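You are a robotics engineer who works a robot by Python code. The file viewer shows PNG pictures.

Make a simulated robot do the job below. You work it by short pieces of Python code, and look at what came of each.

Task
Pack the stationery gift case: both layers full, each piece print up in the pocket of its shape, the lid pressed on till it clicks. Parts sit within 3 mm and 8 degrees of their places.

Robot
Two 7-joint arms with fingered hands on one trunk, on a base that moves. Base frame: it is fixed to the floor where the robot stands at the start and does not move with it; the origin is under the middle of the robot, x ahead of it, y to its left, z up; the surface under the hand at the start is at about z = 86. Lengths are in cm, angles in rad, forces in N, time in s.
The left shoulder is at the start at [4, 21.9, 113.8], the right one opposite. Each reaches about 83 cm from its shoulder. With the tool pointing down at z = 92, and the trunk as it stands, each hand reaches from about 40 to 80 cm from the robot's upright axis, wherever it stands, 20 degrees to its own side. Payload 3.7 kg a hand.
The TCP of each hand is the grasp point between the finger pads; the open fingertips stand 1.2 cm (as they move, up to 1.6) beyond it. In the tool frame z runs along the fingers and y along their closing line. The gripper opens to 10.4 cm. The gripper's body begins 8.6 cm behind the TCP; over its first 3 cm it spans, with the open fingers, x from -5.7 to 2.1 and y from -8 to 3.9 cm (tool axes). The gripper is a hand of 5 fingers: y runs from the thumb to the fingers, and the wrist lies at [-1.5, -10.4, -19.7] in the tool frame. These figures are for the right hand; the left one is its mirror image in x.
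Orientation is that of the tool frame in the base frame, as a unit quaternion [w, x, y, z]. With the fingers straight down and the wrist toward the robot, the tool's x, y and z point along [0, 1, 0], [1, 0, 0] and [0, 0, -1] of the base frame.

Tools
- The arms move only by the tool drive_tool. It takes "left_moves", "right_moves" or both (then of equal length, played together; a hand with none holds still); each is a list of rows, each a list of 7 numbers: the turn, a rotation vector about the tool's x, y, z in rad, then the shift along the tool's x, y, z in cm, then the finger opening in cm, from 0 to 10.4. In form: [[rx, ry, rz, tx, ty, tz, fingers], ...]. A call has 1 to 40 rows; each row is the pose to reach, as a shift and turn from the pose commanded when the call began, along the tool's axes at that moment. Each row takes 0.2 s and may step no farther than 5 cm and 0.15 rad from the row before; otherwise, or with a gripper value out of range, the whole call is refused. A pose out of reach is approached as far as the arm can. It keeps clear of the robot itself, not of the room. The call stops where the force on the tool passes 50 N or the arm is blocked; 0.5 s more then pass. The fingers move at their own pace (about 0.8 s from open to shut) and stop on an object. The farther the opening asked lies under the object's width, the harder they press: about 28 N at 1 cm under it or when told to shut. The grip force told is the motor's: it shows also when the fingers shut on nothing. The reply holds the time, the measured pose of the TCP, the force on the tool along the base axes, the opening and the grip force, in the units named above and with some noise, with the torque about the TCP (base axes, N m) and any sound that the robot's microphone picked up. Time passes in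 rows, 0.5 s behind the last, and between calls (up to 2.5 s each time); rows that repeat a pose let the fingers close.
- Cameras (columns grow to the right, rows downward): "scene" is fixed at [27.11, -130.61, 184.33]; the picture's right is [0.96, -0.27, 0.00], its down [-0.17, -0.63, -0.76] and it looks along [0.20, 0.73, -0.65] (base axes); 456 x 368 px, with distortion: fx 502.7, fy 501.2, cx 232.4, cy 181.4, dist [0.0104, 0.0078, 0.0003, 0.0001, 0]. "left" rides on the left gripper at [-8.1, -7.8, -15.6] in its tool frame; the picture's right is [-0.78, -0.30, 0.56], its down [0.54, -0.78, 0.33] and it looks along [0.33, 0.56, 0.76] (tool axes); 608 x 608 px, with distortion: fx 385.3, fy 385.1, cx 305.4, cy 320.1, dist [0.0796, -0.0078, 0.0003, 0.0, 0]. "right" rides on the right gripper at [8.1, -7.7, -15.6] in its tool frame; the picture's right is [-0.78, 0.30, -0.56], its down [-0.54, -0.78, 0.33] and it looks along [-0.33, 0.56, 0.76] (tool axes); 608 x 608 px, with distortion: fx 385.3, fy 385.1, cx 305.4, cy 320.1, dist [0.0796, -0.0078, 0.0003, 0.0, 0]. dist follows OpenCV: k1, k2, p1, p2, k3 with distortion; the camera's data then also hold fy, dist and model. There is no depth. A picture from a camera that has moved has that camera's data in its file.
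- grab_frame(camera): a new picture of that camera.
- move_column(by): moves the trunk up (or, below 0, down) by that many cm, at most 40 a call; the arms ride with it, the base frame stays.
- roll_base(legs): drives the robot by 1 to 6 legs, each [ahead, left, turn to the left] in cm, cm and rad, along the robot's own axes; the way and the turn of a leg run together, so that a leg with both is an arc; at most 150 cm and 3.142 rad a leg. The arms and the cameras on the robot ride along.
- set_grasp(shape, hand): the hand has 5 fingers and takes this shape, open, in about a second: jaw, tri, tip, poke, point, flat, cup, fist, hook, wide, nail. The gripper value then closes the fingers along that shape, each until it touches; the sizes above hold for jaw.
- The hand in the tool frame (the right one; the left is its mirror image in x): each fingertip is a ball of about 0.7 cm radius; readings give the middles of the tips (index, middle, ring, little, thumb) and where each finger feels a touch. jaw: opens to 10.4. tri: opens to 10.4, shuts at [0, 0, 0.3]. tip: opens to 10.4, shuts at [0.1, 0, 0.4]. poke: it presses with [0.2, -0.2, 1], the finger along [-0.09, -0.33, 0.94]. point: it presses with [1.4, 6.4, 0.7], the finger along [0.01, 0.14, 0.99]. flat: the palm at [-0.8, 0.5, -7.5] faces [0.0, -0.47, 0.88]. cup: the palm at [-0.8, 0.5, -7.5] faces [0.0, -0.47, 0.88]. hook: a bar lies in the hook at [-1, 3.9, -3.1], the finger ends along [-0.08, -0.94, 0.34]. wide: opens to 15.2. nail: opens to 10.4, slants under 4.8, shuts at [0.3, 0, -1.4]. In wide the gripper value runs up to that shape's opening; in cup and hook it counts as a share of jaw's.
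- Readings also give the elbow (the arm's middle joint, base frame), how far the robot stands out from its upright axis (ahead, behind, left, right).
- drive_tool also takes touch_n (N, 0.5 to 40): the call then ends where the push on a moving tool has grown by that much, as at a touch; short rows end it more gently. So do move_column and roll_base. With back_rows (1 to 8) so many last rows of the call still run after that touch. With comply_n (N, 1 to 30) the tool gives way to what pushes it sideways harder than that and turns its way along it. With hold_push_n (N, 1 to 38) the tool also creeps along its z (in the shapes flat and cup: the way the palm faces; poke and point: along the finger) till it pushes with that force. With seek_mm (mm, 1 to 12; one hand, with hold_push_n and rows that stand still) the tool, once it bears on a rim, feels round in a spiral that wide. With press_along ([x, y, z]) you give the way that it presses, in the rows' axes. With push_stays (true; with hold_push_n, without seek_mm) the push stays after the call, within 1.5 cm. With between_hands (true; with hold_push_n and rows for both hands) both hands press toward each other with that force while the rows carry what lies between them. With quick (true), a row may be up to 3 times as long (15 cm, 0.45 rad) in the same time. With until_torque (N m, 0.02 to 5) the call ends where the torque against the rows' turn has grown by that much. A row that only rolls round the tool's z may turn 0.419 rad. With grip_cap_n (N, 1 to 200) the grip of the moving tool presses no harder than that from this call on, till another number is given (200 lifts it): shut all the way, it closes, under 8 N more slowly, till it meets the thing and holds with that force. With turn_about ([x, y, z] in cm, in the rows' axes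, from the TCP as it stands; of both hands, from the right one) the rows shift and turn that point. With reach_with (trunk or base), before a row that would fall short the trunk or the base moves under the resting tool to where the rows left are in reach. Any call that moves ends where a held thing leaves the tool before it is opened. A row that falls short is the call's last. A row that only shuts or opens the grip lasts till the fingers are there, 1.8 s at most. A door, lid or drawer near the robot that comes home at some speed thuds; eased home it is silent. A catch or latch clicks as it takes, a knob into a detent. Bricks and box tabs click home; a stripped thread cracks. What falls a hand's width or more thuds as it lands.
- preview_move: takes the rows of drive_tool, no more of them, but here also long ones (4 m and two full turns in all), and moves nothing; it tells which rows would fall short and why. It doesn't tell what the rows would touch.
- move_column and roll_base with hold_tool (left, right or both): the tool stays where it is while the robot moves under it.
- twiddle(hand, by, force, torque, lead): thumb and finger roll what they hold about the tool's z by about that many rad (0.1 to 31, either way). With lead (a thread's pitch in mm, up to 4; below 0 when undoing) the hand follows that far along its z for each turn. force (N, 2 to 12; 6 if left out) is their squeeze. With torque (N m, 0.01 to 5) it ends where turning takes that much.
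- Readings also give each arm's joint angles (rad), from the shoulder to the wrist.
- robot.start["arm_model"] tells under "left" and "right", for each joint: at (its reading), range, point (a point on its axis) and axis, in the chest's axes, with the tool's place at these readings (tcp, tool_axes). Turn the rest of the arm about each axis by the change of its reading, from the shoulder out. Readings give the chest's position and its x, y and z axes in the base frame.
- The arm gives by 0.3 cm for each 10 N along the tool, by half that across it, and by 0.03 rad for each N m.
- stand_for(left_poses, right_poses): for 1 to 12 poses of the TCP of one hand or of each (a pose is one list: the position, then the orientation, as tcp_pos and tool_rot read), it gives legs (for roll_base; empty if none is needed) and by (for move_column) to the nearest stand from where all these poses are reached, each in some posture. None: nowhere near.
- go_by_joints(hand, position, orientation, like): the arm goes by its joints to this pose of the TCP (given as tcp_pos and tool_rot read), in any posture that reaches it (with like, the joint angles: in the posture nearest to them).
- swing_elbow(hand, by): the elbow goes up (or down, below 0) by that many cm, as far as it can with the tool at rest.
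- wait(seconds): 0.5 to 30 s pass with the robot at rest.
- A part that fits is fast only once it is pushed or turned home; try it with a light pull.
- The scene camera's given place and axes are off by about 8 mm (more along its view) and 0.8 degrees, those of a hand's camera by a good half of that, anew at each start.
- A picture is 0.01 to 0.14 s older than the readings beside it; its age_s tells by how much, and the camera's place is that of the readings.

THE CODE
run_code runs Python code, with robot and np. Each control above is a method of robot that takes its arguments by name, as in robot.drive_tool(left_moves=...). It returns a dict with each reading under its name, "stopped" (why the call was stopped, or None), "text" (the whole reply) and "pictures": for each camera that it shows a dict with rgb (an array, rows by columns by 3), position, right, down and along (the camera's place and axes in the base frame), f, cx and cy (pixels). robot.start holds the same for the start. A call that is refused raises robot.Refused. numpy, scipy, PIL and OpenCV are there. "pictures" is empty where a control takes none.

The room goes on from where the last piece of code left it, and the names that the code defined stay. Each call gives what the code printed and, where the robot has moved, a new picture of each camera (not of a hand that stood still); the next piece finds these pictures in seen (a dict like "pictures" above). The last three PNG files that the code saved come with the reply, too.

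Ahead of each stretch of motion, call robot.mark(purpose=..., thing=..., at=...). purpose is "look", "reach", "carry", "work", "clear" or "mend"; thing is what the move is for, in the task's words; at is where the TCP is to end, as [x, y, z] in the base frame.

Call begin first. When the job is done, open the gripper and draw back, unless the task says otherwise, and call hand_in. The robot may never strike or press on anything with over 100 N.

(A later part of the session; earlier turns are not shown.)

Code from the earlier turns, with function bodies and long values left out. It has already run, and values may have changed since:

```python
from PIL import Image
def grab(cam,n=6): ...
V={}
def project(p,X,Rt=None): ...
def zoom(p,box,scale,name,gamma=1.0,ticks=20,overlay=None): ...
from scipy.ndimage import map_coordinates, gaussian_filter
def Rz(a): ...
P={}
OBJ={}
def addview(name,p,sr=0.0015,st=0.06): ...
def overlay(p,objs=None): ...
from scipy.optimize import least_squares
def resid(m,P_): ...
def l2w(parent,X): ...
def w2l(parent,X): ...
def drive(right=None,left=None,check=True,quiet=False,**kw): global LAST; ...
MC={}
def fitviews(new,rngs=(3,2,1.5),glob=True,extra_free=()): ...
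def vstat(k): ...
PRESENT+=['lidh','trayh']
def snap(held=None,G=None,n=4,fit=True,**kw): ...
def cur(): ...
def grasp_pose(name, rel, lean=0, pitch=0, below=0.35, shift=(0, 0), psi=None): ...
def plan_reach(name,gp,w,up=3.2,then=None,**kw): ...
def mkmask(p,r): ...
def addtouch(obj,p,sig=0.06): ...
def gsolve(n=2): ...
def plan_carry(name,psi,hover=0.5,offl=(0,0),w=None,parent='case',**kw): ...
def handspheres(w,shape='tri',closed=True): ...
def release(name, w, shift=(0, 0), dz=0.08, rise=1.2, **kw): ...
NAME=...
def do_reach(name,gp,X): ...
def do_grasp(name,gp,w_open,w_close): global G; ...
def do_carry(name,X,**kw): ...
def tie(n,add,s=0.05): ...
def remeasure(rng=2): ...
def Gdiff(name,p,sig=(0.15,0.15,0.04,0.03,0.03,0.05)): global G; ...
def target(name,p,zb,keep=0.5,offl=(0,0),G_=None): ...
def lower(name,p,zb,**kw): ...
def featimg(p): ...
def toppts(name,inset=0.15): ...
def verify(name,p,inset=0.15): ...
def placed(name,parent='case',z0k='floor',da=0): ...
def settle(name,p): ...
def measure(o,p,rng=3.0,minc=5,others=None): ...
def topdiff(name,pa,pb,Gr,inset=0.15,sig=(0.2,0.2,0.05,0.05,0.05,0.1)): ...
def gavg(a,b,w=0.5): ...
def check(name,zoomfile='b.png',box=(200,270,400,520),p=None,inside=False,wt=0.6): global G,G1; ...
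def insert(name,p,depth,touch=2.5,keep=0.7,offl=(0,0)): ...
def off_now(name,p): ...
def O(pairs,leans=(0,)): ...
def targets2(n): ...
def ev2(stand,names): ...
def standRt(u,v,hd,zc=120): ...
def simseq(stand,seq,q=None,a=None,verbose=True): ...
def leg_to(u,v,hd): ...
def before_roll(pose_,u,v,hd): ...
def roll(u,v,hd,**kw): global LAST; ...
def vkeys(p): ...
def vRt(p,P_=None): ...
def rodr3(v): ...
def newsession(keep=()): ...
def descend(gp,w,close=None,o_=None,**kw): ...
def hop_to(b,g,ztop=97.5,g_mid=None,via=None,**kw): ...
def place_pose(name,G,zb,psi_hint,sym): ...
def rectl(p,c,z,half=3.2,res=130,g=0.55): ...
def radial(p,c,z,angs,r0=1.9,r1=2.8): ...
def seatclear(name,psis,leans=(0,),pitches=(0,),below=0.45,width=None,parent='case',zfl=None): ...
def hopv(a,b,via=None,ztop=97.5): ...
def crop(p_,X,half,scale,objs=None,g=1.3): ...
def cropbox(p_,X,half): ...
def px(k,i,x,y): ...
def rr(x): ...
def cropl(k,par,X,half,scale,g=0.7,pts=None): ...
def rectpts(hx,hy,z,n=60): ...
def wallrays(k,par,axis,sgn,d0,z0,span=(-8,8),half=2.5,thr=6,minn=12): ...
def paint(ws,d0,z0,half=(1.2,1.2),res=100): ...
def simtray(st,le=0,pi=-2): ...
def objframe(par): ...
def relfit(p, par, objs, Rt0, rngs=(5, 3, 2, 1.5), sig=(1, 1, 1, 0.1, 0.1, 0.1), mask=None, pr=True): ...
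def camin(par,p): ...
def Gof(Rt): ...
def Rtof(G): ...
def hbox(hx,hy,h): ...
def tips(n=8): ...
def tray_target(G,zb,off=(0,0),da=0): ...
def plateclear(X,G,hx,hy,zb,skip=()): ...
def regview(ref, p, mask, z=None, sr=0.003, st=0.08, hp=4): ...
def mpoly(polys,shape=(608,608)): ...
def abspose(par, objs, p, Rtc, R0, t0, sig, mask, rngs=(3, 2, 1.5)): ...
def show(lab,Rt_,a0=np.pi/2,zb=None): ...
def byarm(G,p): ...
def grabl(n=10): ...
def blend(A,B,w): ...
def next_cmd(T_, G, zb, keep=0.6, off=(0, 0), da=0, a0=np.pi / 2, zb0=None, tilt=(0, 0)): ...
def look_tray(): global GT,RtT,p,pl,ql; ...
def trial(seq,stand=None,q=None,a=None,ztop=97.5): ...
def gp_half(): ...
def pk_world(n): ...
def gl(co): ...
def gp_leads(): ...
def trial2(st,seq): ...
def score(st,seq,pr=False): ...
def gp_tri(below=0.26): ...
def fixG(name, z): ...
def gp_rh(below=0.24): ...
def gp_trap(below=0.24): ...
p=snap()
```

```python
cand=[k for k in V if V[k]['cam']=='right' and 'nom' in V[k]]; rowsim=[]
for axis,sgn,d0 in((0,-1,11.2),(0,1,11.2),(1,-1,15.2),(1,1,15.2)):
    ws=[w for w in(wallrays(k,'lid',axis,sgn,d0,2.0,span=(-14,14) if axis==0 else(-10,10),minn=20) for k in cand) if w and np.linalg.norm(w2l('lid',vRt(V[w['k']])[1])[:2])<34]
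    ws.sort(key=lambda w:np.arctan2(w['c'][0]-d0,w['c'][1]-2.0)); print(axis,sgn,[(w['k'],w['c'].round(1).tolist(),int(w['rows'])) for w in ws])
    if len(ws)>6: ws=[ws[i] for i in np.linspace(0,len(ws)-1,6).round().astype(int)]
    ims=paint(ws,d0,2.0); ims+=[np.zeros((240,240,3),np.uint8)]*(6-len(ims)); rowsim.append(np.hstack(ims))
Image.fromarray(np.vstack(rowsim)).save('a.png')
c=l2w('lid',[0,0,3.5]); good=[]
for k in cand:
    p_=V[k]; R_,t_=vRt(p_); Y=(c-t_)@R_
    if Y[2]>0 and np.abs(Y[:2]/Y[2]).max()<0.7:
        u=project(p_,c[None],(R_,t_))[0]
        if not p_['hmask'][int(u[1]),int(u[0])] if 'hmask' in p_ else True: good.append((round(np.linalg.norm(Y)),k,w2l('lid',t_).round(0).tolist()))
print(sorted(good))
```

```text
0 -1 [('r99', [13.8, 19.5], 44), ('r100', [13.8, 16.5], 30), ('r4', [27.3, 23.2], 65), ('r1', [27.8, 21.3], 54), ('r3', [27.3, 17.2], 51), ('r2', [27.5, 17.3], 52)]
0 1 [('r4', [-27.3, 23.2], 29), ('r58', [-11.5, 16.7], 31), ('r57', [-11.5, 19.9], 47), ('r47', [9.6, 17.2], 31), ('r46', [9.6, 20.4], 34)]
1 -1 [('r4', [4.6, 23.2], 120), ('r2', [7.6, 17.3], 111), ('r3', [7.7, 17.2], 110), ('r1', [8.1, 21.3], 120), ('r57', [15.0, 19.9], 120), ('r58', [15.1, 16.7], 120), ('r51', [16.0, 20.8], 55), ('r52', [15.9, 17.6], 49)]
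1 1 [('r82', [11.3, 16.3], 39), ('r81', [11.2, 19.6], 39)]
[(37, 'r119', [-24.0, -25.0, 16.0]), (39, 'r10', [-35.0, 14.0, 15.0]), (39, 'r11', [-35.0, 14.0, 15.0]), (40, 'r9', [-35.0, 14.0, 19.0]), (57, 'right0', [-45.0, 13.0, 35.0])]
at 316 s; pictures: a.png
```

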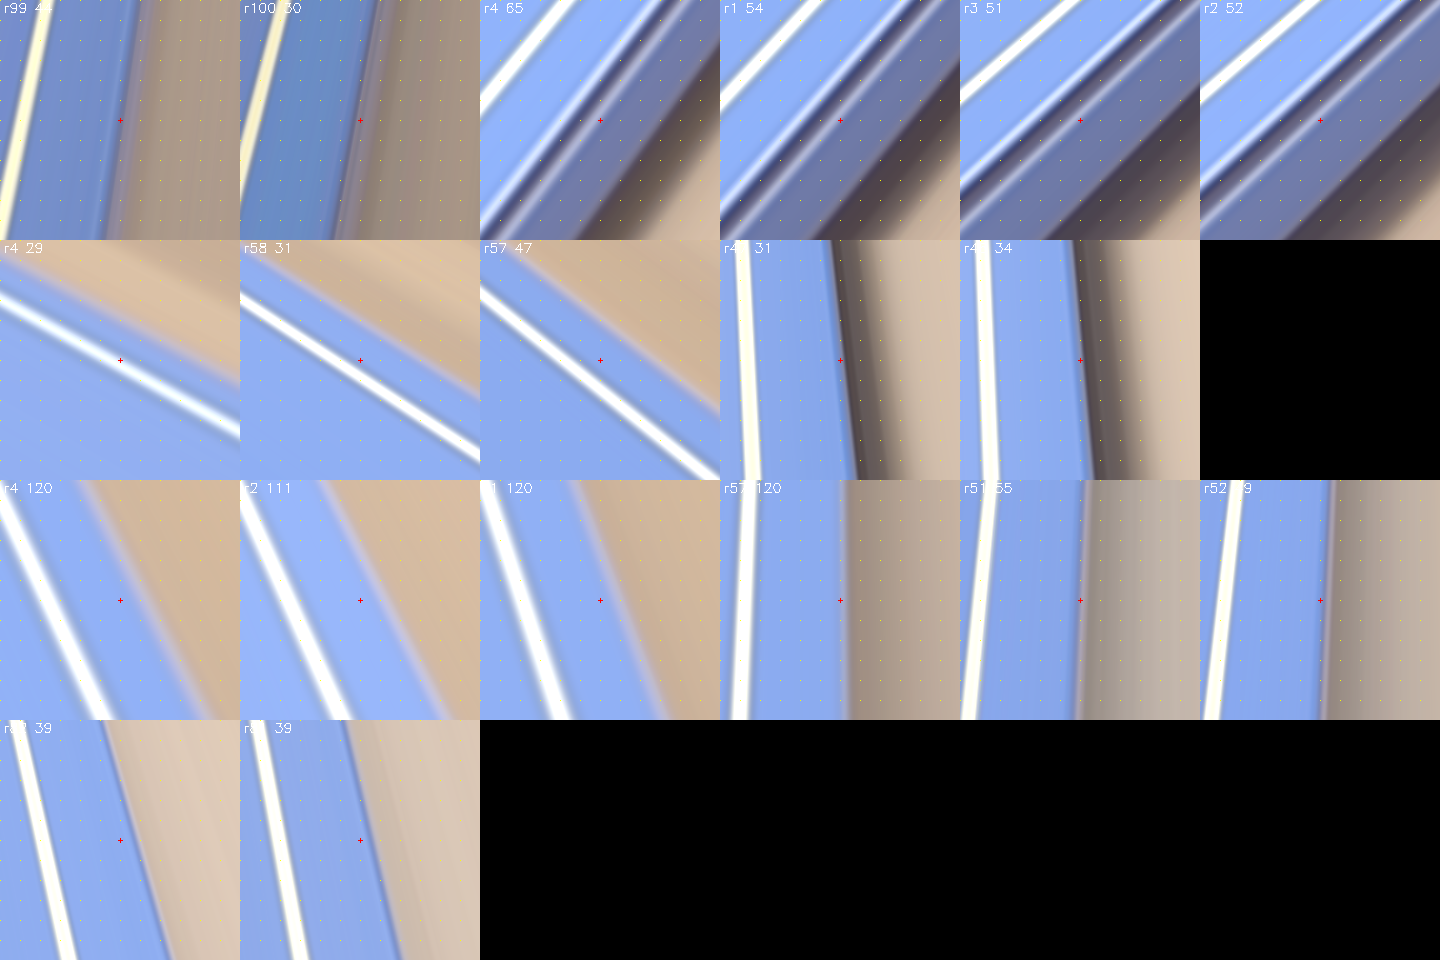

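```python
def ridge(p_,Xw,Nw,Rt_,rng=3.0,mask=None):
    # the middle of a bright line near each projected point; Nw: a step across the line in the room
    uv=project(p_,Xw,Rt_); Y=(Xw-Rt_[1])@Rt_[0]; T_=np.cross(Nw,[0,0,1.]); tg=project(p_,Xw+0.1*T_,Rt_)-uv; tg/=np.linalg.norm(tg,axis=1)[:,None]; nr=np.c_[-tg[:,1],tg[:,0]]
    H,W=p_['img'].shape[:2]; ok=(Y[:,2]>0)&(np.abs(Y[:,:2]/Y[:,2:]).max(1)<0.85)&(uv[:,0]>8)&(uv[:,0]<W-9)&(uv[:,1]>8)&(uv[:,1]<H-9)
    mask=p_.get('mask') if mask is None else mask
    if mask is not None: ok&=~mask[np.clip(uv[:,1].round().astype(int),0,H-1),np.clip(uv[:,0].round().astype(int),0,W-1)]
    if 'gold' not in p_: im=p_['img']; p_['gold']=gaussian_filter(im[...,0]+im[...,1]-0.6*im[...,2],0.7)
    s=np.arange(-rng-3,rng+3.01,0.25); pr=0
    for t in(-1.5,-0.5,0.5,1.5):
        q=uv[:,None]+t*tg[:,None]+s[None,:,None]*nr[:,None]; pr=pr+map_coordinates(p_['gold'],[q[...,1],q[...,0]],order=1,mode='nearest')/4
    sc=pr[:,8:-8]-0.5*(pr[:,:-16]+pr[:,16:]); s2=s[8:-8]; sc[:,np.abs(s2)>rng]=-1e3; j=np.clip(sc.argmax(1),1,len(s2)-2); i=np.arange(len(j)); a,b,c=sc[i,j-1],sc[i,j],sc[i,j+1]
    ok&=(b>(12 if p_['cam']!='left' else 4))&(a>-999)&(c>-999); off=s2[j]+0.25*0.5*(a-c)/np.minimum(a-2*b+c,-1e-6)
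    return ok,uv+off[:,None]*nr,nr
def goldspec(step=0.4):
    ty=np.arange(-13.4,13.41,step); tx=np.arange(-9.4,9.41,step)
    return np.array([(0,s,t) for s in(-1,1) for t in ty]+[(1,s,t) for s in(-1,1) for t in tx])
def goldpts(sp,gx,gy,z):
    ax=sp[:,0]==0; X=np.c_[np.where(ax,sp[:,1]*gx,sp[:,2]),np.where(ax,sp[:,2],sp[:,1]*gy),np.full(len(sp),z)]; N=np.c_[ax*sp[:,1],(~ax)*sp[:,1],np.zeros(len(sp))]; return X,N
GS=goldspec(); x=np.array([P['lid.x'],P['lid.y'],P['lid.a'],10.3,14.3,2.45])
lv=[k for k in V if V[k]['cam']=='right' and 'nom' in V[k] and np.linalg.norm(w2l('lid',vRt(V[k])[1])[:2])<42]
def gw(x,sp): X,N=goldpts(sp,x[3],x[4],x[5]); R=Rz(x[2]); return X@R.T+[x[0],x[1],P['zt']],N@R.T
for rng in(5,3,2):
    ms=[]
    for k in lv:
        Xw,Nw=gw(x,GS); Rt_=vRt(V[k]); ok,uv,nr=ridge(V[k],Xw,Nw,Rt_,rng); ok&=np.linalg.norm(Xw-Rt_[1],axis=1)<45
        if ok.sum()>10: ms.append((k,Rt_,GS[ok],uv[ok],nr[ok]))
    f=lambda x:np.concatenate([((project(V[k],gw(x,sp)[0],Rt_)-uv)*nr).sum(1) for k,Rt_,sp,uv,nr in ms])
    x=least_squares(f,x,loss='soft_l1',f_scale=0.5).x; print(x.round(3),np.degrees(x[2]).round(2),len(f(x)),np.median(np.abs(f(x))).round(2))
print([(k,len(sp),float(np.median(np.abs(((project(V[k],gw(x,sp)[0],Rt_)-uv)*nr).sum(1))).round(2))) for k,Rt_,sp,uv,nr in ms]); GOLD=x.copy()
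P['lidh.h']=2.2; ims=[crop(V[k],l2w('lid',[0,0,3.5]),45,6,['lidh'],0.8) for k in('r119','r10','r9')]; Image.fromarray(np.hstack(ims[:2])).save('a.png'); print(OBJ['lidh'],OBJ['lid'])
```

```text
[ 65.773 -48.911  -0.014  10.268  14.28    2.479] -0.77 973 0.16
[ 65.773 -48.911  -0.014  10.268  14.28    2.48 ] -0.77 975 0.16
[ 65.775 -48.911  -0.013  10.267  14.28    2.476] -0.77 960 0.16
[('r1', 83, 0.13), ('r2', 68, 0.18), ('r3', 67, 0.19), ('r4', 102, 0.1), ('r9', 69, 0.13), ('r10', 72, 0.18), ('r11', 71, 0.13), ('r21', 11, 0.16), ('r22', 14, 0.18), ('r46', 16, 0.07), ('r47', 14, 0.68), ('r51', 18, 0.59), ('r52', 14, 0.6), ('r57', 74, 0.12), ('r58', 65, 0.12), ('r81', 23, 0.08), ('r82', 22, 0.89), ('r99', 22, 1.33), ('r100', 18, 0.45), ('r118', 60, 0.29), ('r119', 57, 0.26)]
{'name': 'lidh', 'shape': 'rect', 'kind': 'solid', 'parent': 'lid', 'bottom': False, 'dk': ['lidh.d0', 'lidh.d1'], 'hk': 'lidh.h', 'z0k': 'lid.h', 'skip': True} {'name': 'lid', 'shape': 'rect', 'kind': 'solid', 'parent': None, 'bottom': False, 'dk': ['lid.d0', 'lid.d1'], 'hk': 'lid.h'}
at 316 s; pictures: a.png
```

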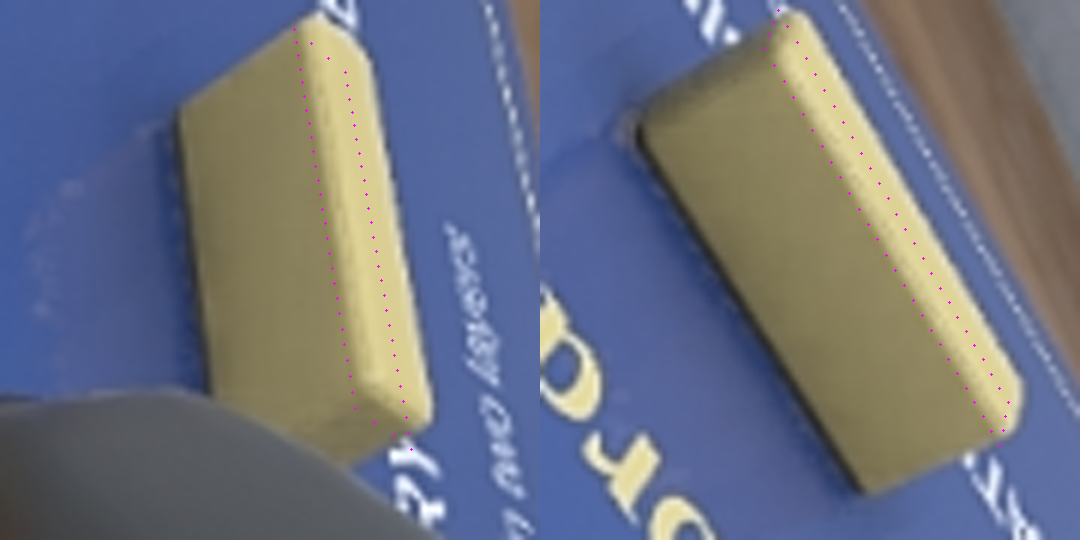

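```python
from PIL import Image
s_=grab('scene',6); l_=grabl(12); r_=grab('right',4)
Image.fromarray(s_['rgb']).resize((1368,1104),Image.BICUBIC).save('a.png')
Image.fromarray(l_['rgb']).resize((1216,1216),Image.BICUBIC).save('b.png')
Image.fromarray(r_['rgb']).save('c.png')
print(cur())
```

```text
[64.315 -4.175 93.418 -0.265  0.014 -0.052  3.1  ]
at 316 s; pictures: a.png, b.png, c.png
```

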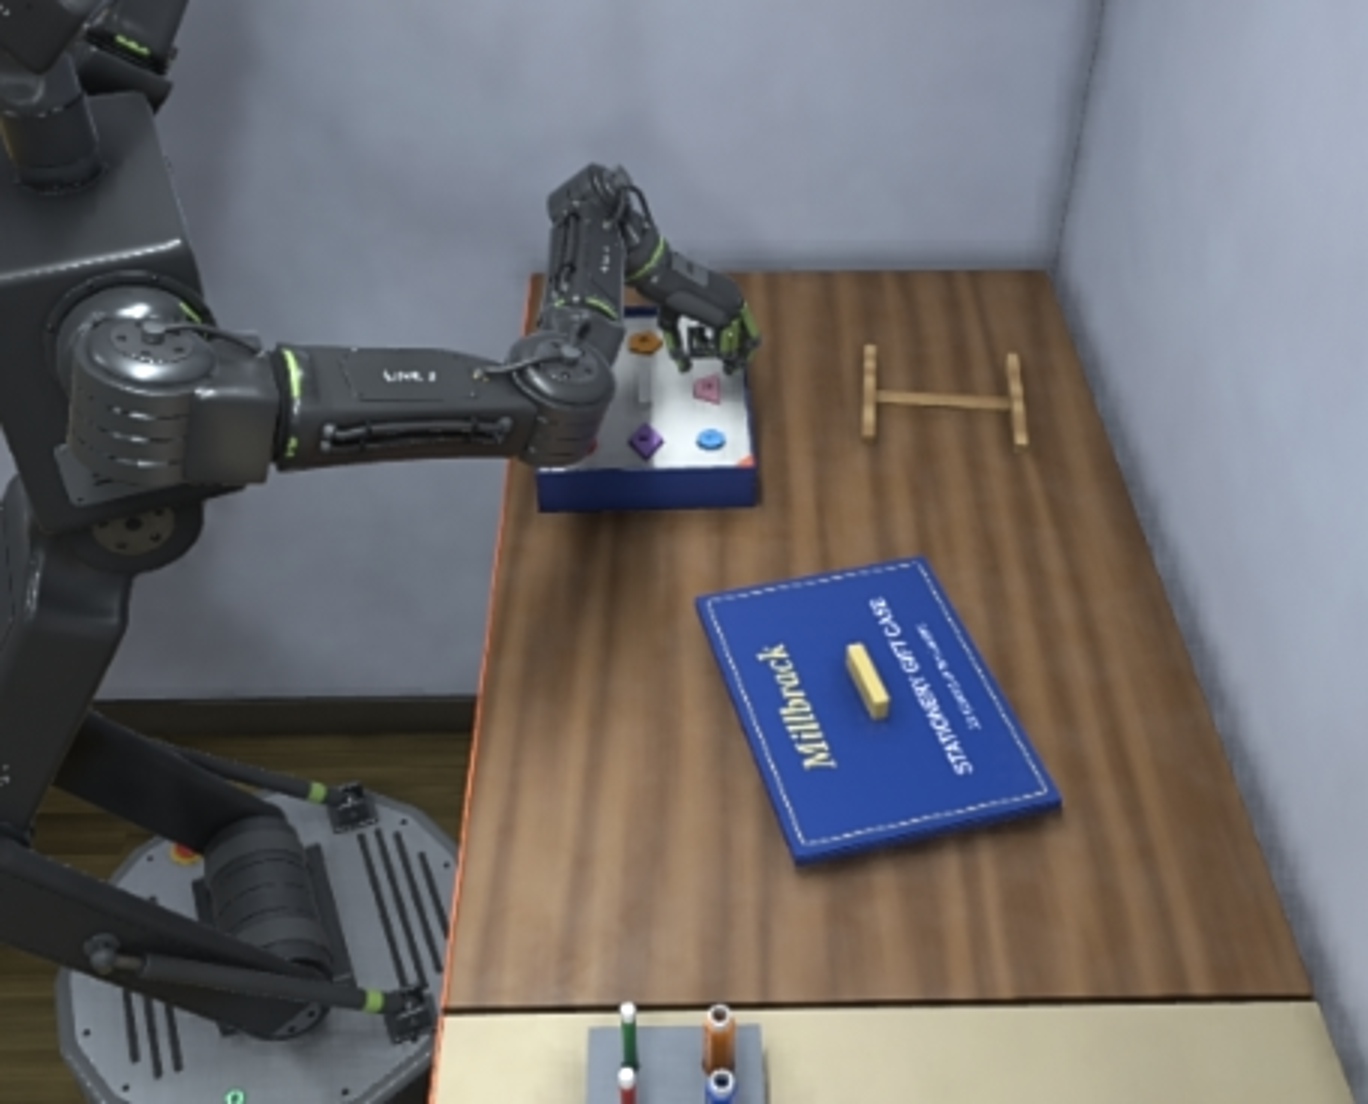

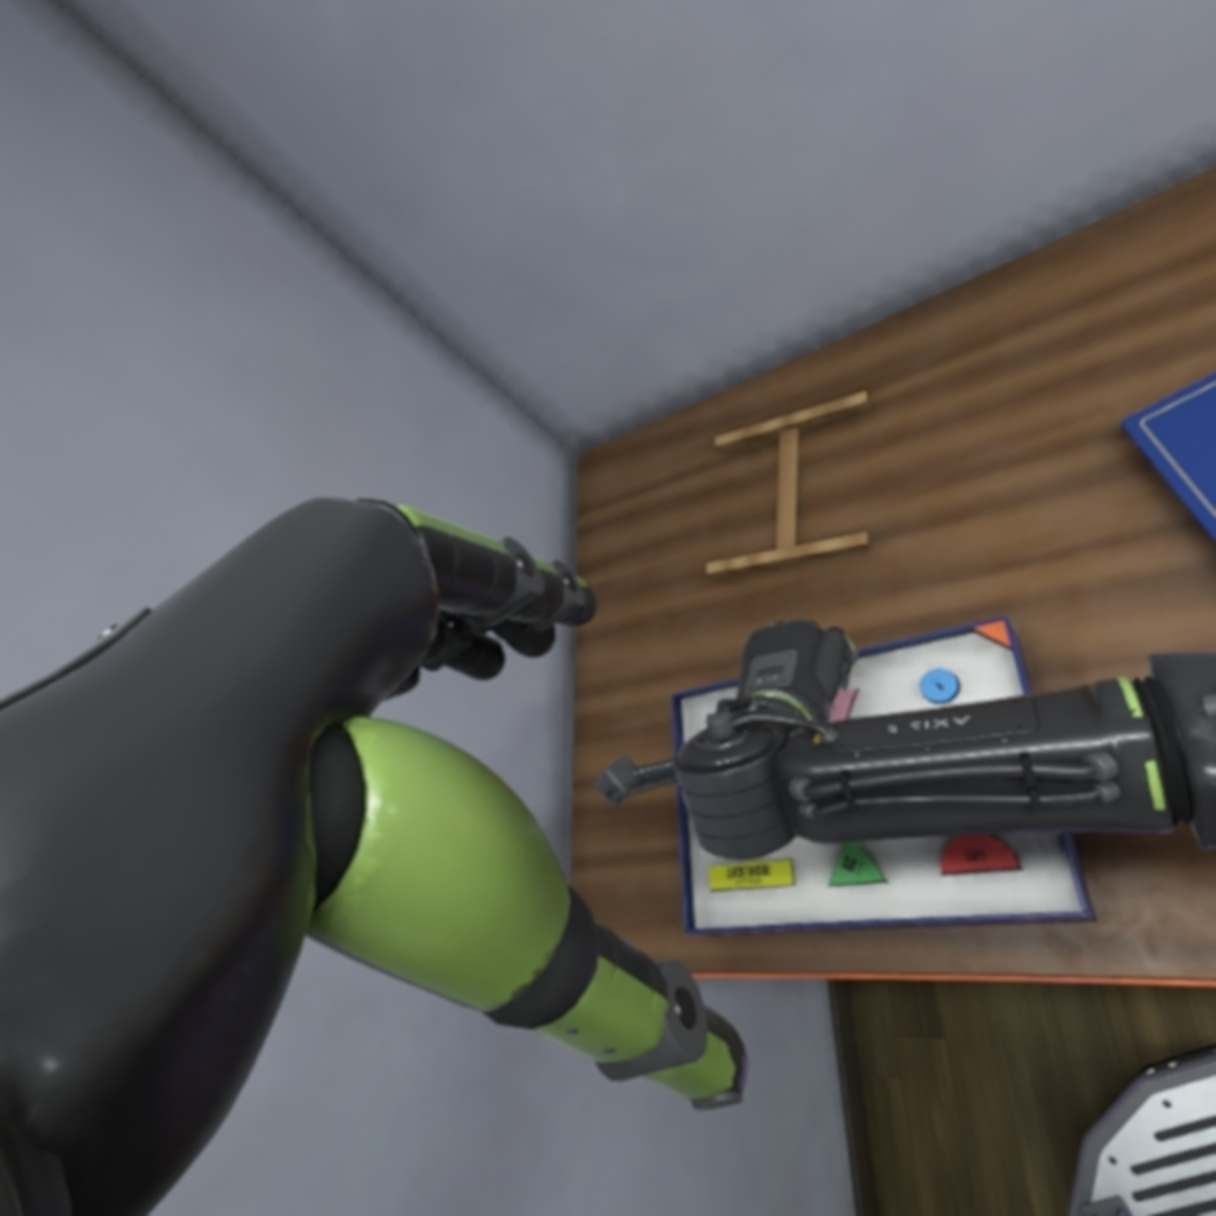

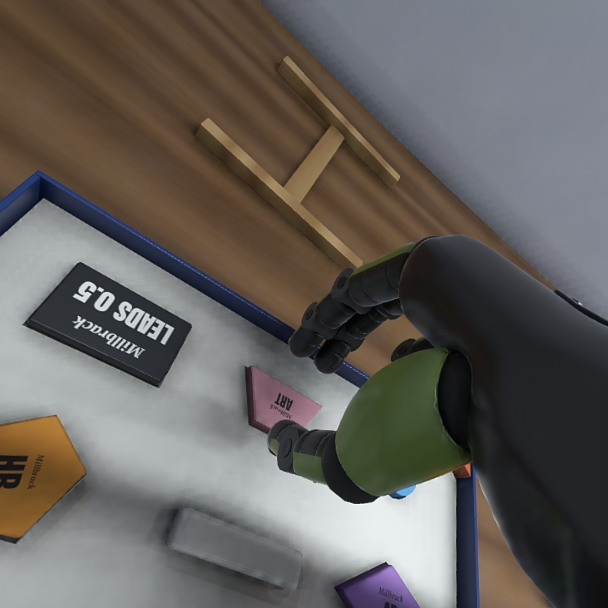

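```python
P['lidh.h']=2.4
gp=grasp_pose('lidh',0,0,-2,below=1.3); print(gp.round(3))
pl_=gp.copy(); pl_[:2]=[P['case.x'],P['case.y']]; pl_[2]+=3.0; pl_[3]+=P['case.a']-P['lid.a']
X=plan_reach('lidh',gp,3.6,up=4.2,then=pl_,ztop=99); print(len(X)); print(X.round(2))
print(NAME)
```

```text
[ 65.731 -48.928  90.056  -0.014   0.     -0.035]
clear [('lid', (0.36, 16.0, [0.0, -2.5, 0.3])), ('lidh', (1.17, 16.0, [-0.8, 2.5, 0.4])), ('case', (1.64, 0.0, [0.9, 2.2, 0.4])), ('trap@', (1.72, 0.0, [0.0, -2.2, 0.3]))]
reach end q [ 1.12  1.21 -1.21  1.65  1.01 -0.95  0.68] elbow [ 28. -63. 115.] lowest [ 43. -31. 111.] margin 0.33 j6 row 2 q2max 1.21 err 0.00
carry end q [ 1.27  0.01 -1.46  1.46  0.58 -1.74  1.68] elbow [ 43. -31. 111.] lowest [ 43. -31. 111.] margin 0.22 j6 row 12 q2max 1.19 err 0.00
preview every row is in reach
15
[[ 64.32  -4.41  94.5   -0.26   0.01  -0.05   3.1 ]
 [ 64.37  -5.91  96.09  -0.25   0.01  -0.05   3.12]
 [ 64.47  -8.97  97.39  -0.24   0.01  -0.05   3.15]
 [ 64.59 -12.77  98.19  -0.22   0.01  -0.05   3.2 ]
 [ 64.71 -16.63  98.64  -0.19   0.01  -0.05   3.24]
 [ 64.83 -20.51  98.88  -0.17   0.01  -0.05   3.28]
 [ 64.95 -24.39  98.99  -0.15   0.01  -0.04   3.33]
 [ 65.08 -28.28  98.99  -0.13   0.01  -0.04   3.37]
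 [ 65.2  -32.16  98.91  -0.11   0.01  -0.04   3.41]
 [ 65.32 -36.05  98.72  -0.09   0.    -0.04   3.46]
 [ 65.45 -39.92  98.37  -0.06   0.    -0.04   3.5 ]
 [ 65.57 -43.75  97.72  -0.04   0.    -0.04   3.54]
 [ 65.67 -46.91  96.68  -0.02   0.    -0.04   3.58]
 [ 65.72 -48.62  95.31  -0.02   0.    -0.04   3.6 ]
 [ 65.73 -48.93  94.26  -0.01   0.    -0.03   3.6 ]]
{'crayons': 'crayons box', 'clips': 'clips box', 'ink': 'ink pad', 'drop': 'correction tape', 'notes': 'notes block', 'tape': 'tape roll', 'sharp': 'pins tin', 'staples': 'staples box', 'stamp': 'stamp', 'hex': 'paint pot', 'half': 'half-round eraser', 'tri': 'triangle eraser', 'high': 'highlighter', 'rhomb': 'rhombus eraser', 'pent': 'pentagon eraser', 'blue': 'round blue piece', 'trap': 'trapezoid eraser', 'leads': 'leads box', 'tray': 'the tray of the upper layer', 'lid': 'lid', 'trayh': 'the tray of the upper layer'}
at 316 s; pictures: scene
```

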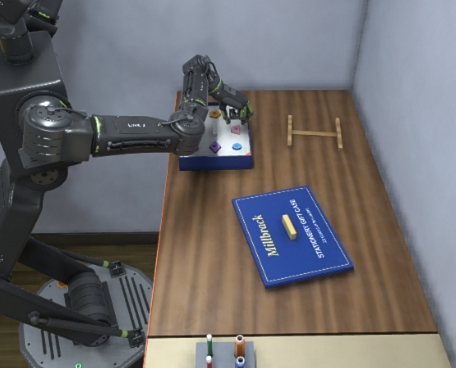

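```python
robot.mark(purpose='reach',thing='lid',at=gp[:3].tolist())
r=drive(X,check=False); print(r['right_joint angles'],r['right_elbow'])
p=snap(fit=False); plid0=p
zoom(p,(0,0,608,608),2,'a.png',0.8,0,overlay(p,['lid','lidh']))
zoom(p,(170,300,370,520),5,'b.png',0.8,20,overlay(p,['lidh']))
l5=grabl(16); zoom(l5,(300,280,608,520),4,'c.png',0.8,20,overlay(V['l4'],['case']));
```

```text
right t 319.9 tcp [ 65.89 -48.94  94.25] ang [-0.97  0.34 -1.78] cmd-meas [-0.16  0.01  0.01] F [1.2, 0.0, 1.1] T [0.01, -0.01, -0.01] w 3.46 gf 0.0 stop None
    right joints allow a turn about the tool's z of: [2.618, -1.745]
[1.112, 1.196, -1.187, 1.653, 0.997, -0.974, 0.688] [28.43, -63.29, 115.54]
at 320 s; pictures: scene, right, a.png, b.png, c.png
```

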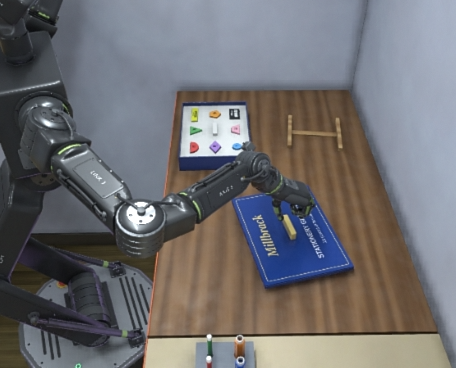

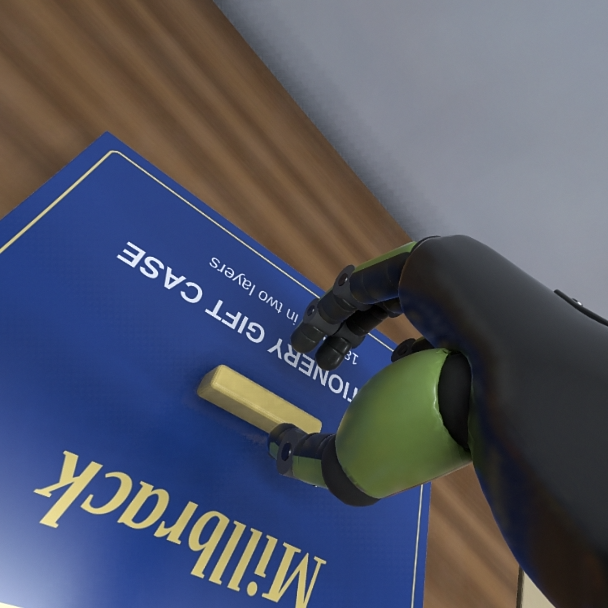

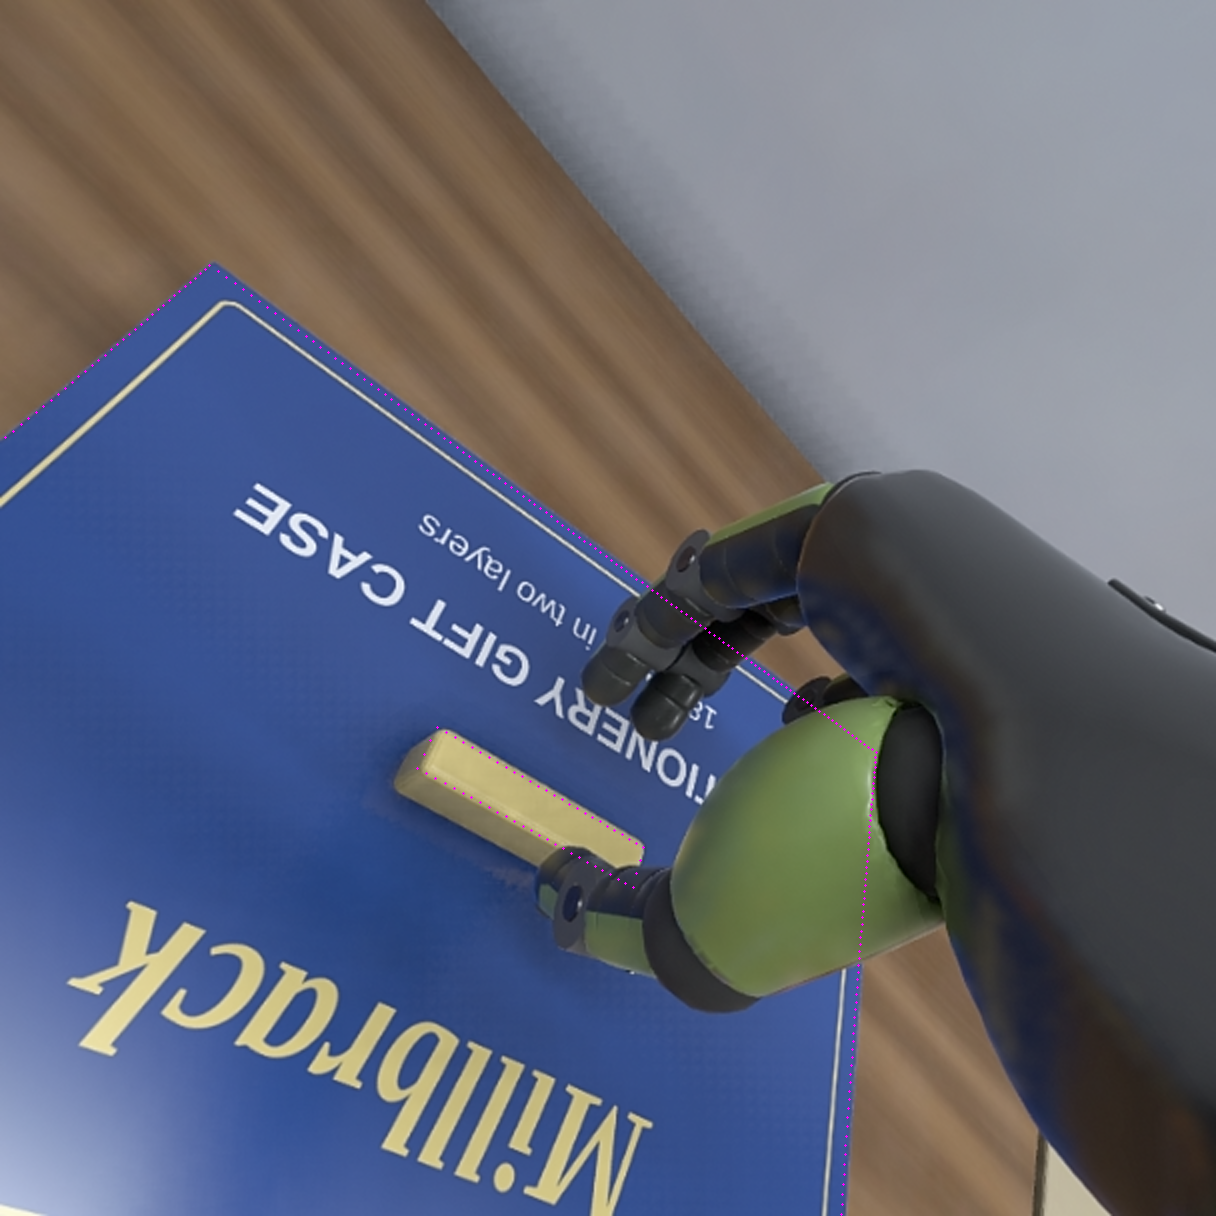

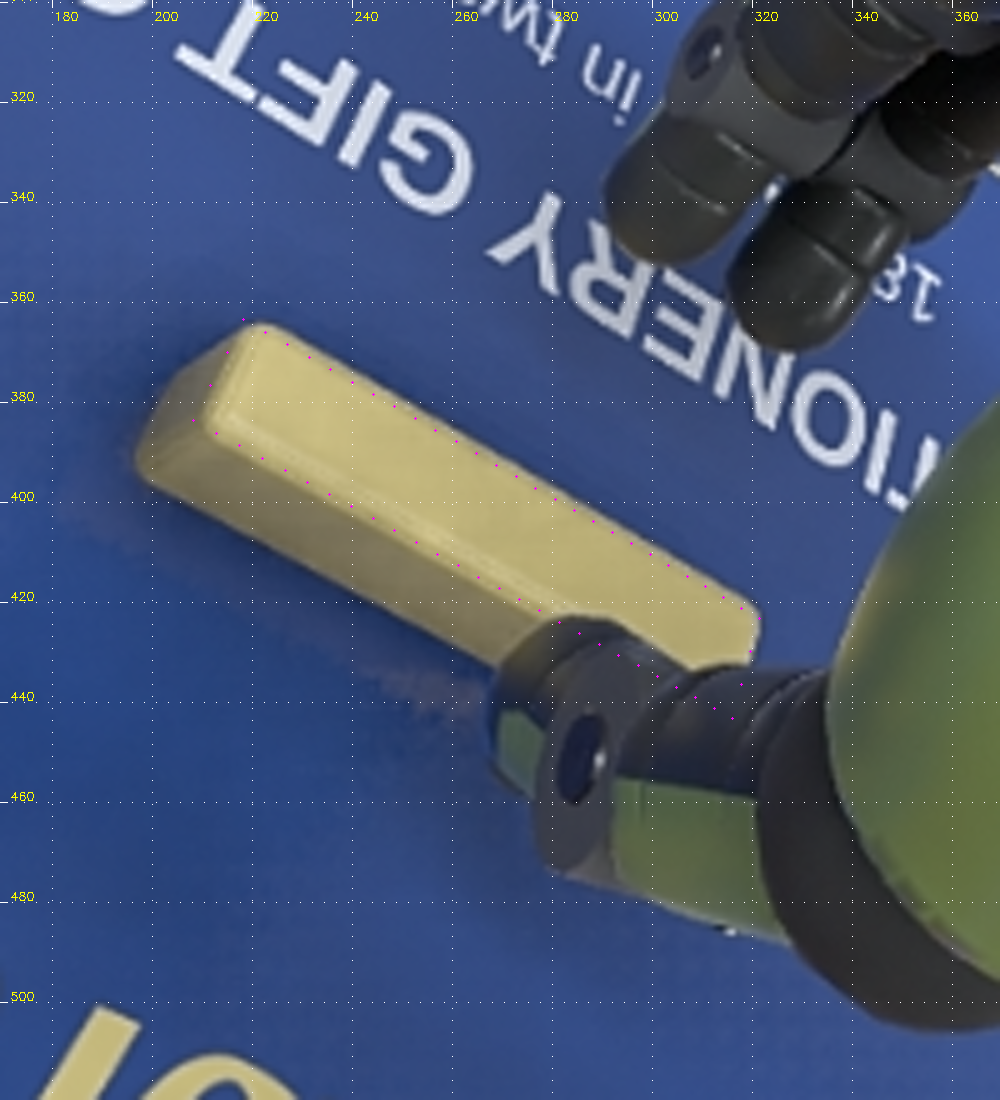

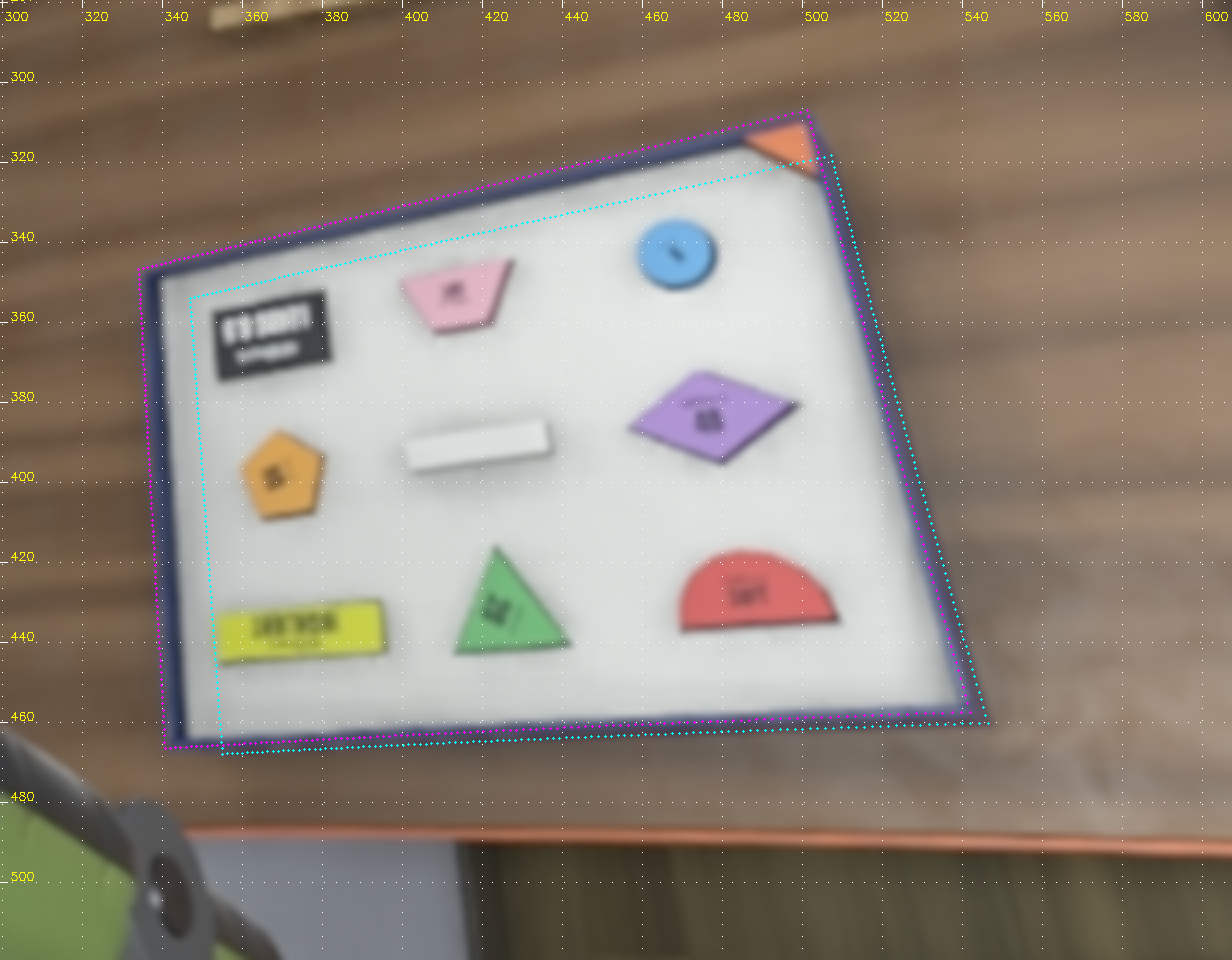

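```python
s5=grab('scene',16)
l5=grabl(24)
robot.mark(purpose='reach',thing='lid',at=gp[:3].tolist())
r=descend(gp,3.0,close=0.1,o_=np.array([-0.06,0,-0.05]),grip_cap_n=22)
print(r['right_fingertips'])
p=snap(fit=False); plid1=p
zoom(p,(0,0,608,608),2,'a.png',0.8,0,overlay(p,['lid','lidh']));
```

```text
right t 323.3 tcp [ 65.76 -48.91  89.98] ang [-0.97  0.34 -1.78] cmd-meas [-0.09 -0.02  0.03] F [-1.2, 0.5, 0.1] T [-0.01, -0.03, -0.01] w 0.91 gf 22.4 stop None
    right_mean force: [-0.03, 0.23, 0.01]
    right_touch: [[0.71, 0.58, 0.35], [-0.88, 0.68, 0.33], -, -, [-0.04, -0.74, 0.2]]
    right joints allow a turn about the tool's z of: [2.443, -1.745]
[[0.83, 1.05, 0.44], [-0.87, 1.07, 0.28], [-2.43, -0.7, -6.24], [-3.68, -0.78, -6.8], [0.01, -1.2, 0.2]]
at 323 s; pictures: scene, right, a.png
```

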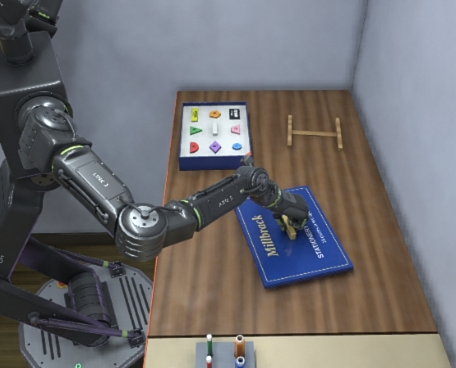

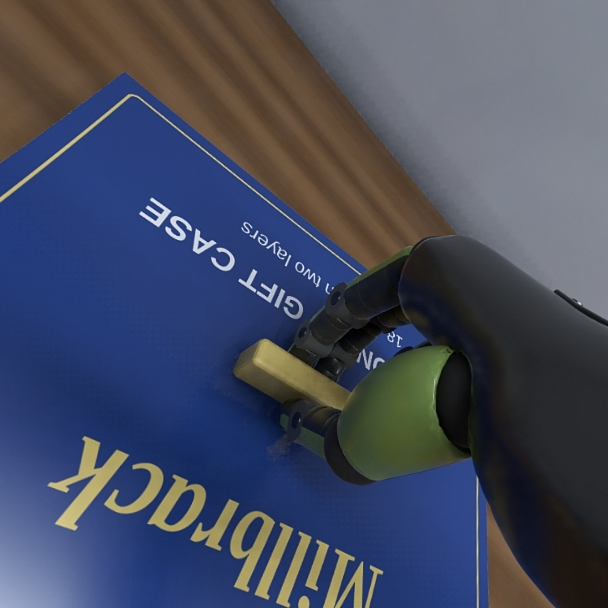

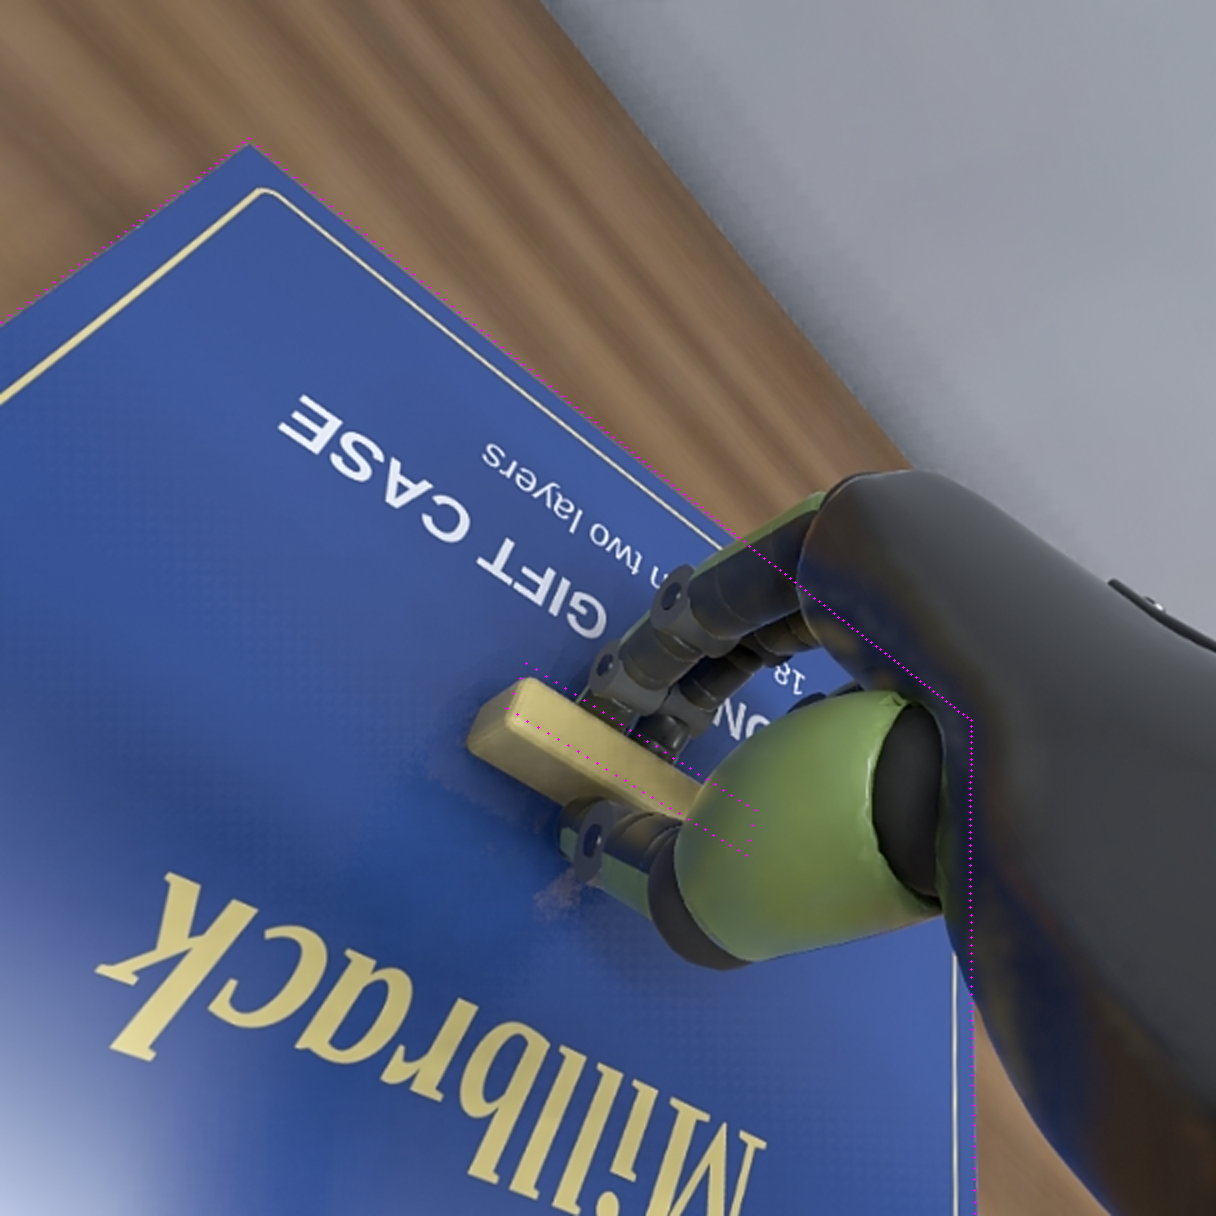

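```python
print([ (k,P['case.'+k]) for k in 'xya'], [k for k in OBJ if k.startswith('rim')], OBJ['rim'], OBJ['case'])
addview('l5',l5); l5['objs']=[n for n in PRESENT if n not in('lid','lidh')]
l5['mask']=mpoly([[(0,240),(305,240),(305,430),(345,470),(385,520),(385,608),(0,608)]])
sd=fitviews(['l5']); vstat('l5'); print([ (k,P['case.'+k]) for k in 'xya'])
for m in MC['l5']:
    r_=resid(m,P); print(m['o']['name'],len(r_),'mean %.2f med|r| %.2f'%(r_.mean(),np.median(np.abs(r_))))
print('cam in case',w2l('case',vRt(l5)[1]))
print({k:round(P[k],3) for k in P if k.startswith(('rim','case.','tray.'))})
zoom(l5,(320,295,560,480),6,'a.png',0.7,20,overlay(l5,['case','rim']));
```

```text
[('x', np.float64(57.75010121696962)), ('y', np.float64(-2.9162946040577027)), ('a', np.float64(-0.23853174026688975))] ['rim'] {'name': 'rim', 'shape': 'rect', 'kind': 'pocket', 'parent': 'case', 'bottom': True, 'dk': ['rim.d0', 'rim.d1'], 'hk': 'rim.h', 'skip': True} {'name': 'case', 'shape': 'rect', 'kind': 'solid', 'parent': None, 'bottom': True, 'dk': ['case.d0', 'case.d1'], 'hk': 'case.h', 'skip': True}
l5 n 112 med|r| 0.27 corr [-0.001  0.     0.001 -0.001  0.019 -0.01 ]
[('x', np.float64(57.74996345826474)), ('y', np.float64(-2.9159107252864893)), ('a', np.float64(-0.23853848445821701))]
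high@ 19 mean -0.01 med|r| 0.41
blue@ 17 mean 0.07 med|r| 0.31
pent@ 9 mean 0.24 med|r| 0.29
half@ 12 mean 0.14 med|r| 0.10
leads@ 14 mean 0.09 med|r| 0.19
tri@ 9 mean -0.13 med|r| 0.14
rhomb@ 15 mean -0.29 med|r| 0.18
trap@ 17 mean -0.44 med|r| 0.52
cam in case [-15.226 -19.905  67.655]
{'case.x': np.float64(57.75), 'case.y': np.float64(-2.916), 'case.a': np.float64(-0.239), 'case.d0': np.float64(21.8), 'case.d1': np.float64(29.8), 'case.h': np.float64(5.27), 'tray.x': np.float64(57.773), 'tray.y': np.float64(-3.028), 'tray.a': np.float64(1.33), 'tray.d0': np.float64(28.999), 'tray.d1': np.float64(21.008), 'tray.d2': np.float64(2.308), 'tray.h': np.float64(3.943), 'rim.x': np.float64(-0.015), 'rim.y': np.float64(0.118), 'rim.a': np.float64(0.0), 'rim.d0': np.float64(21.183), 'rim.d1': np.float64(29.467), 'rim.h': np.float64(5.179)}
at 323 s; pictures: a.png
```

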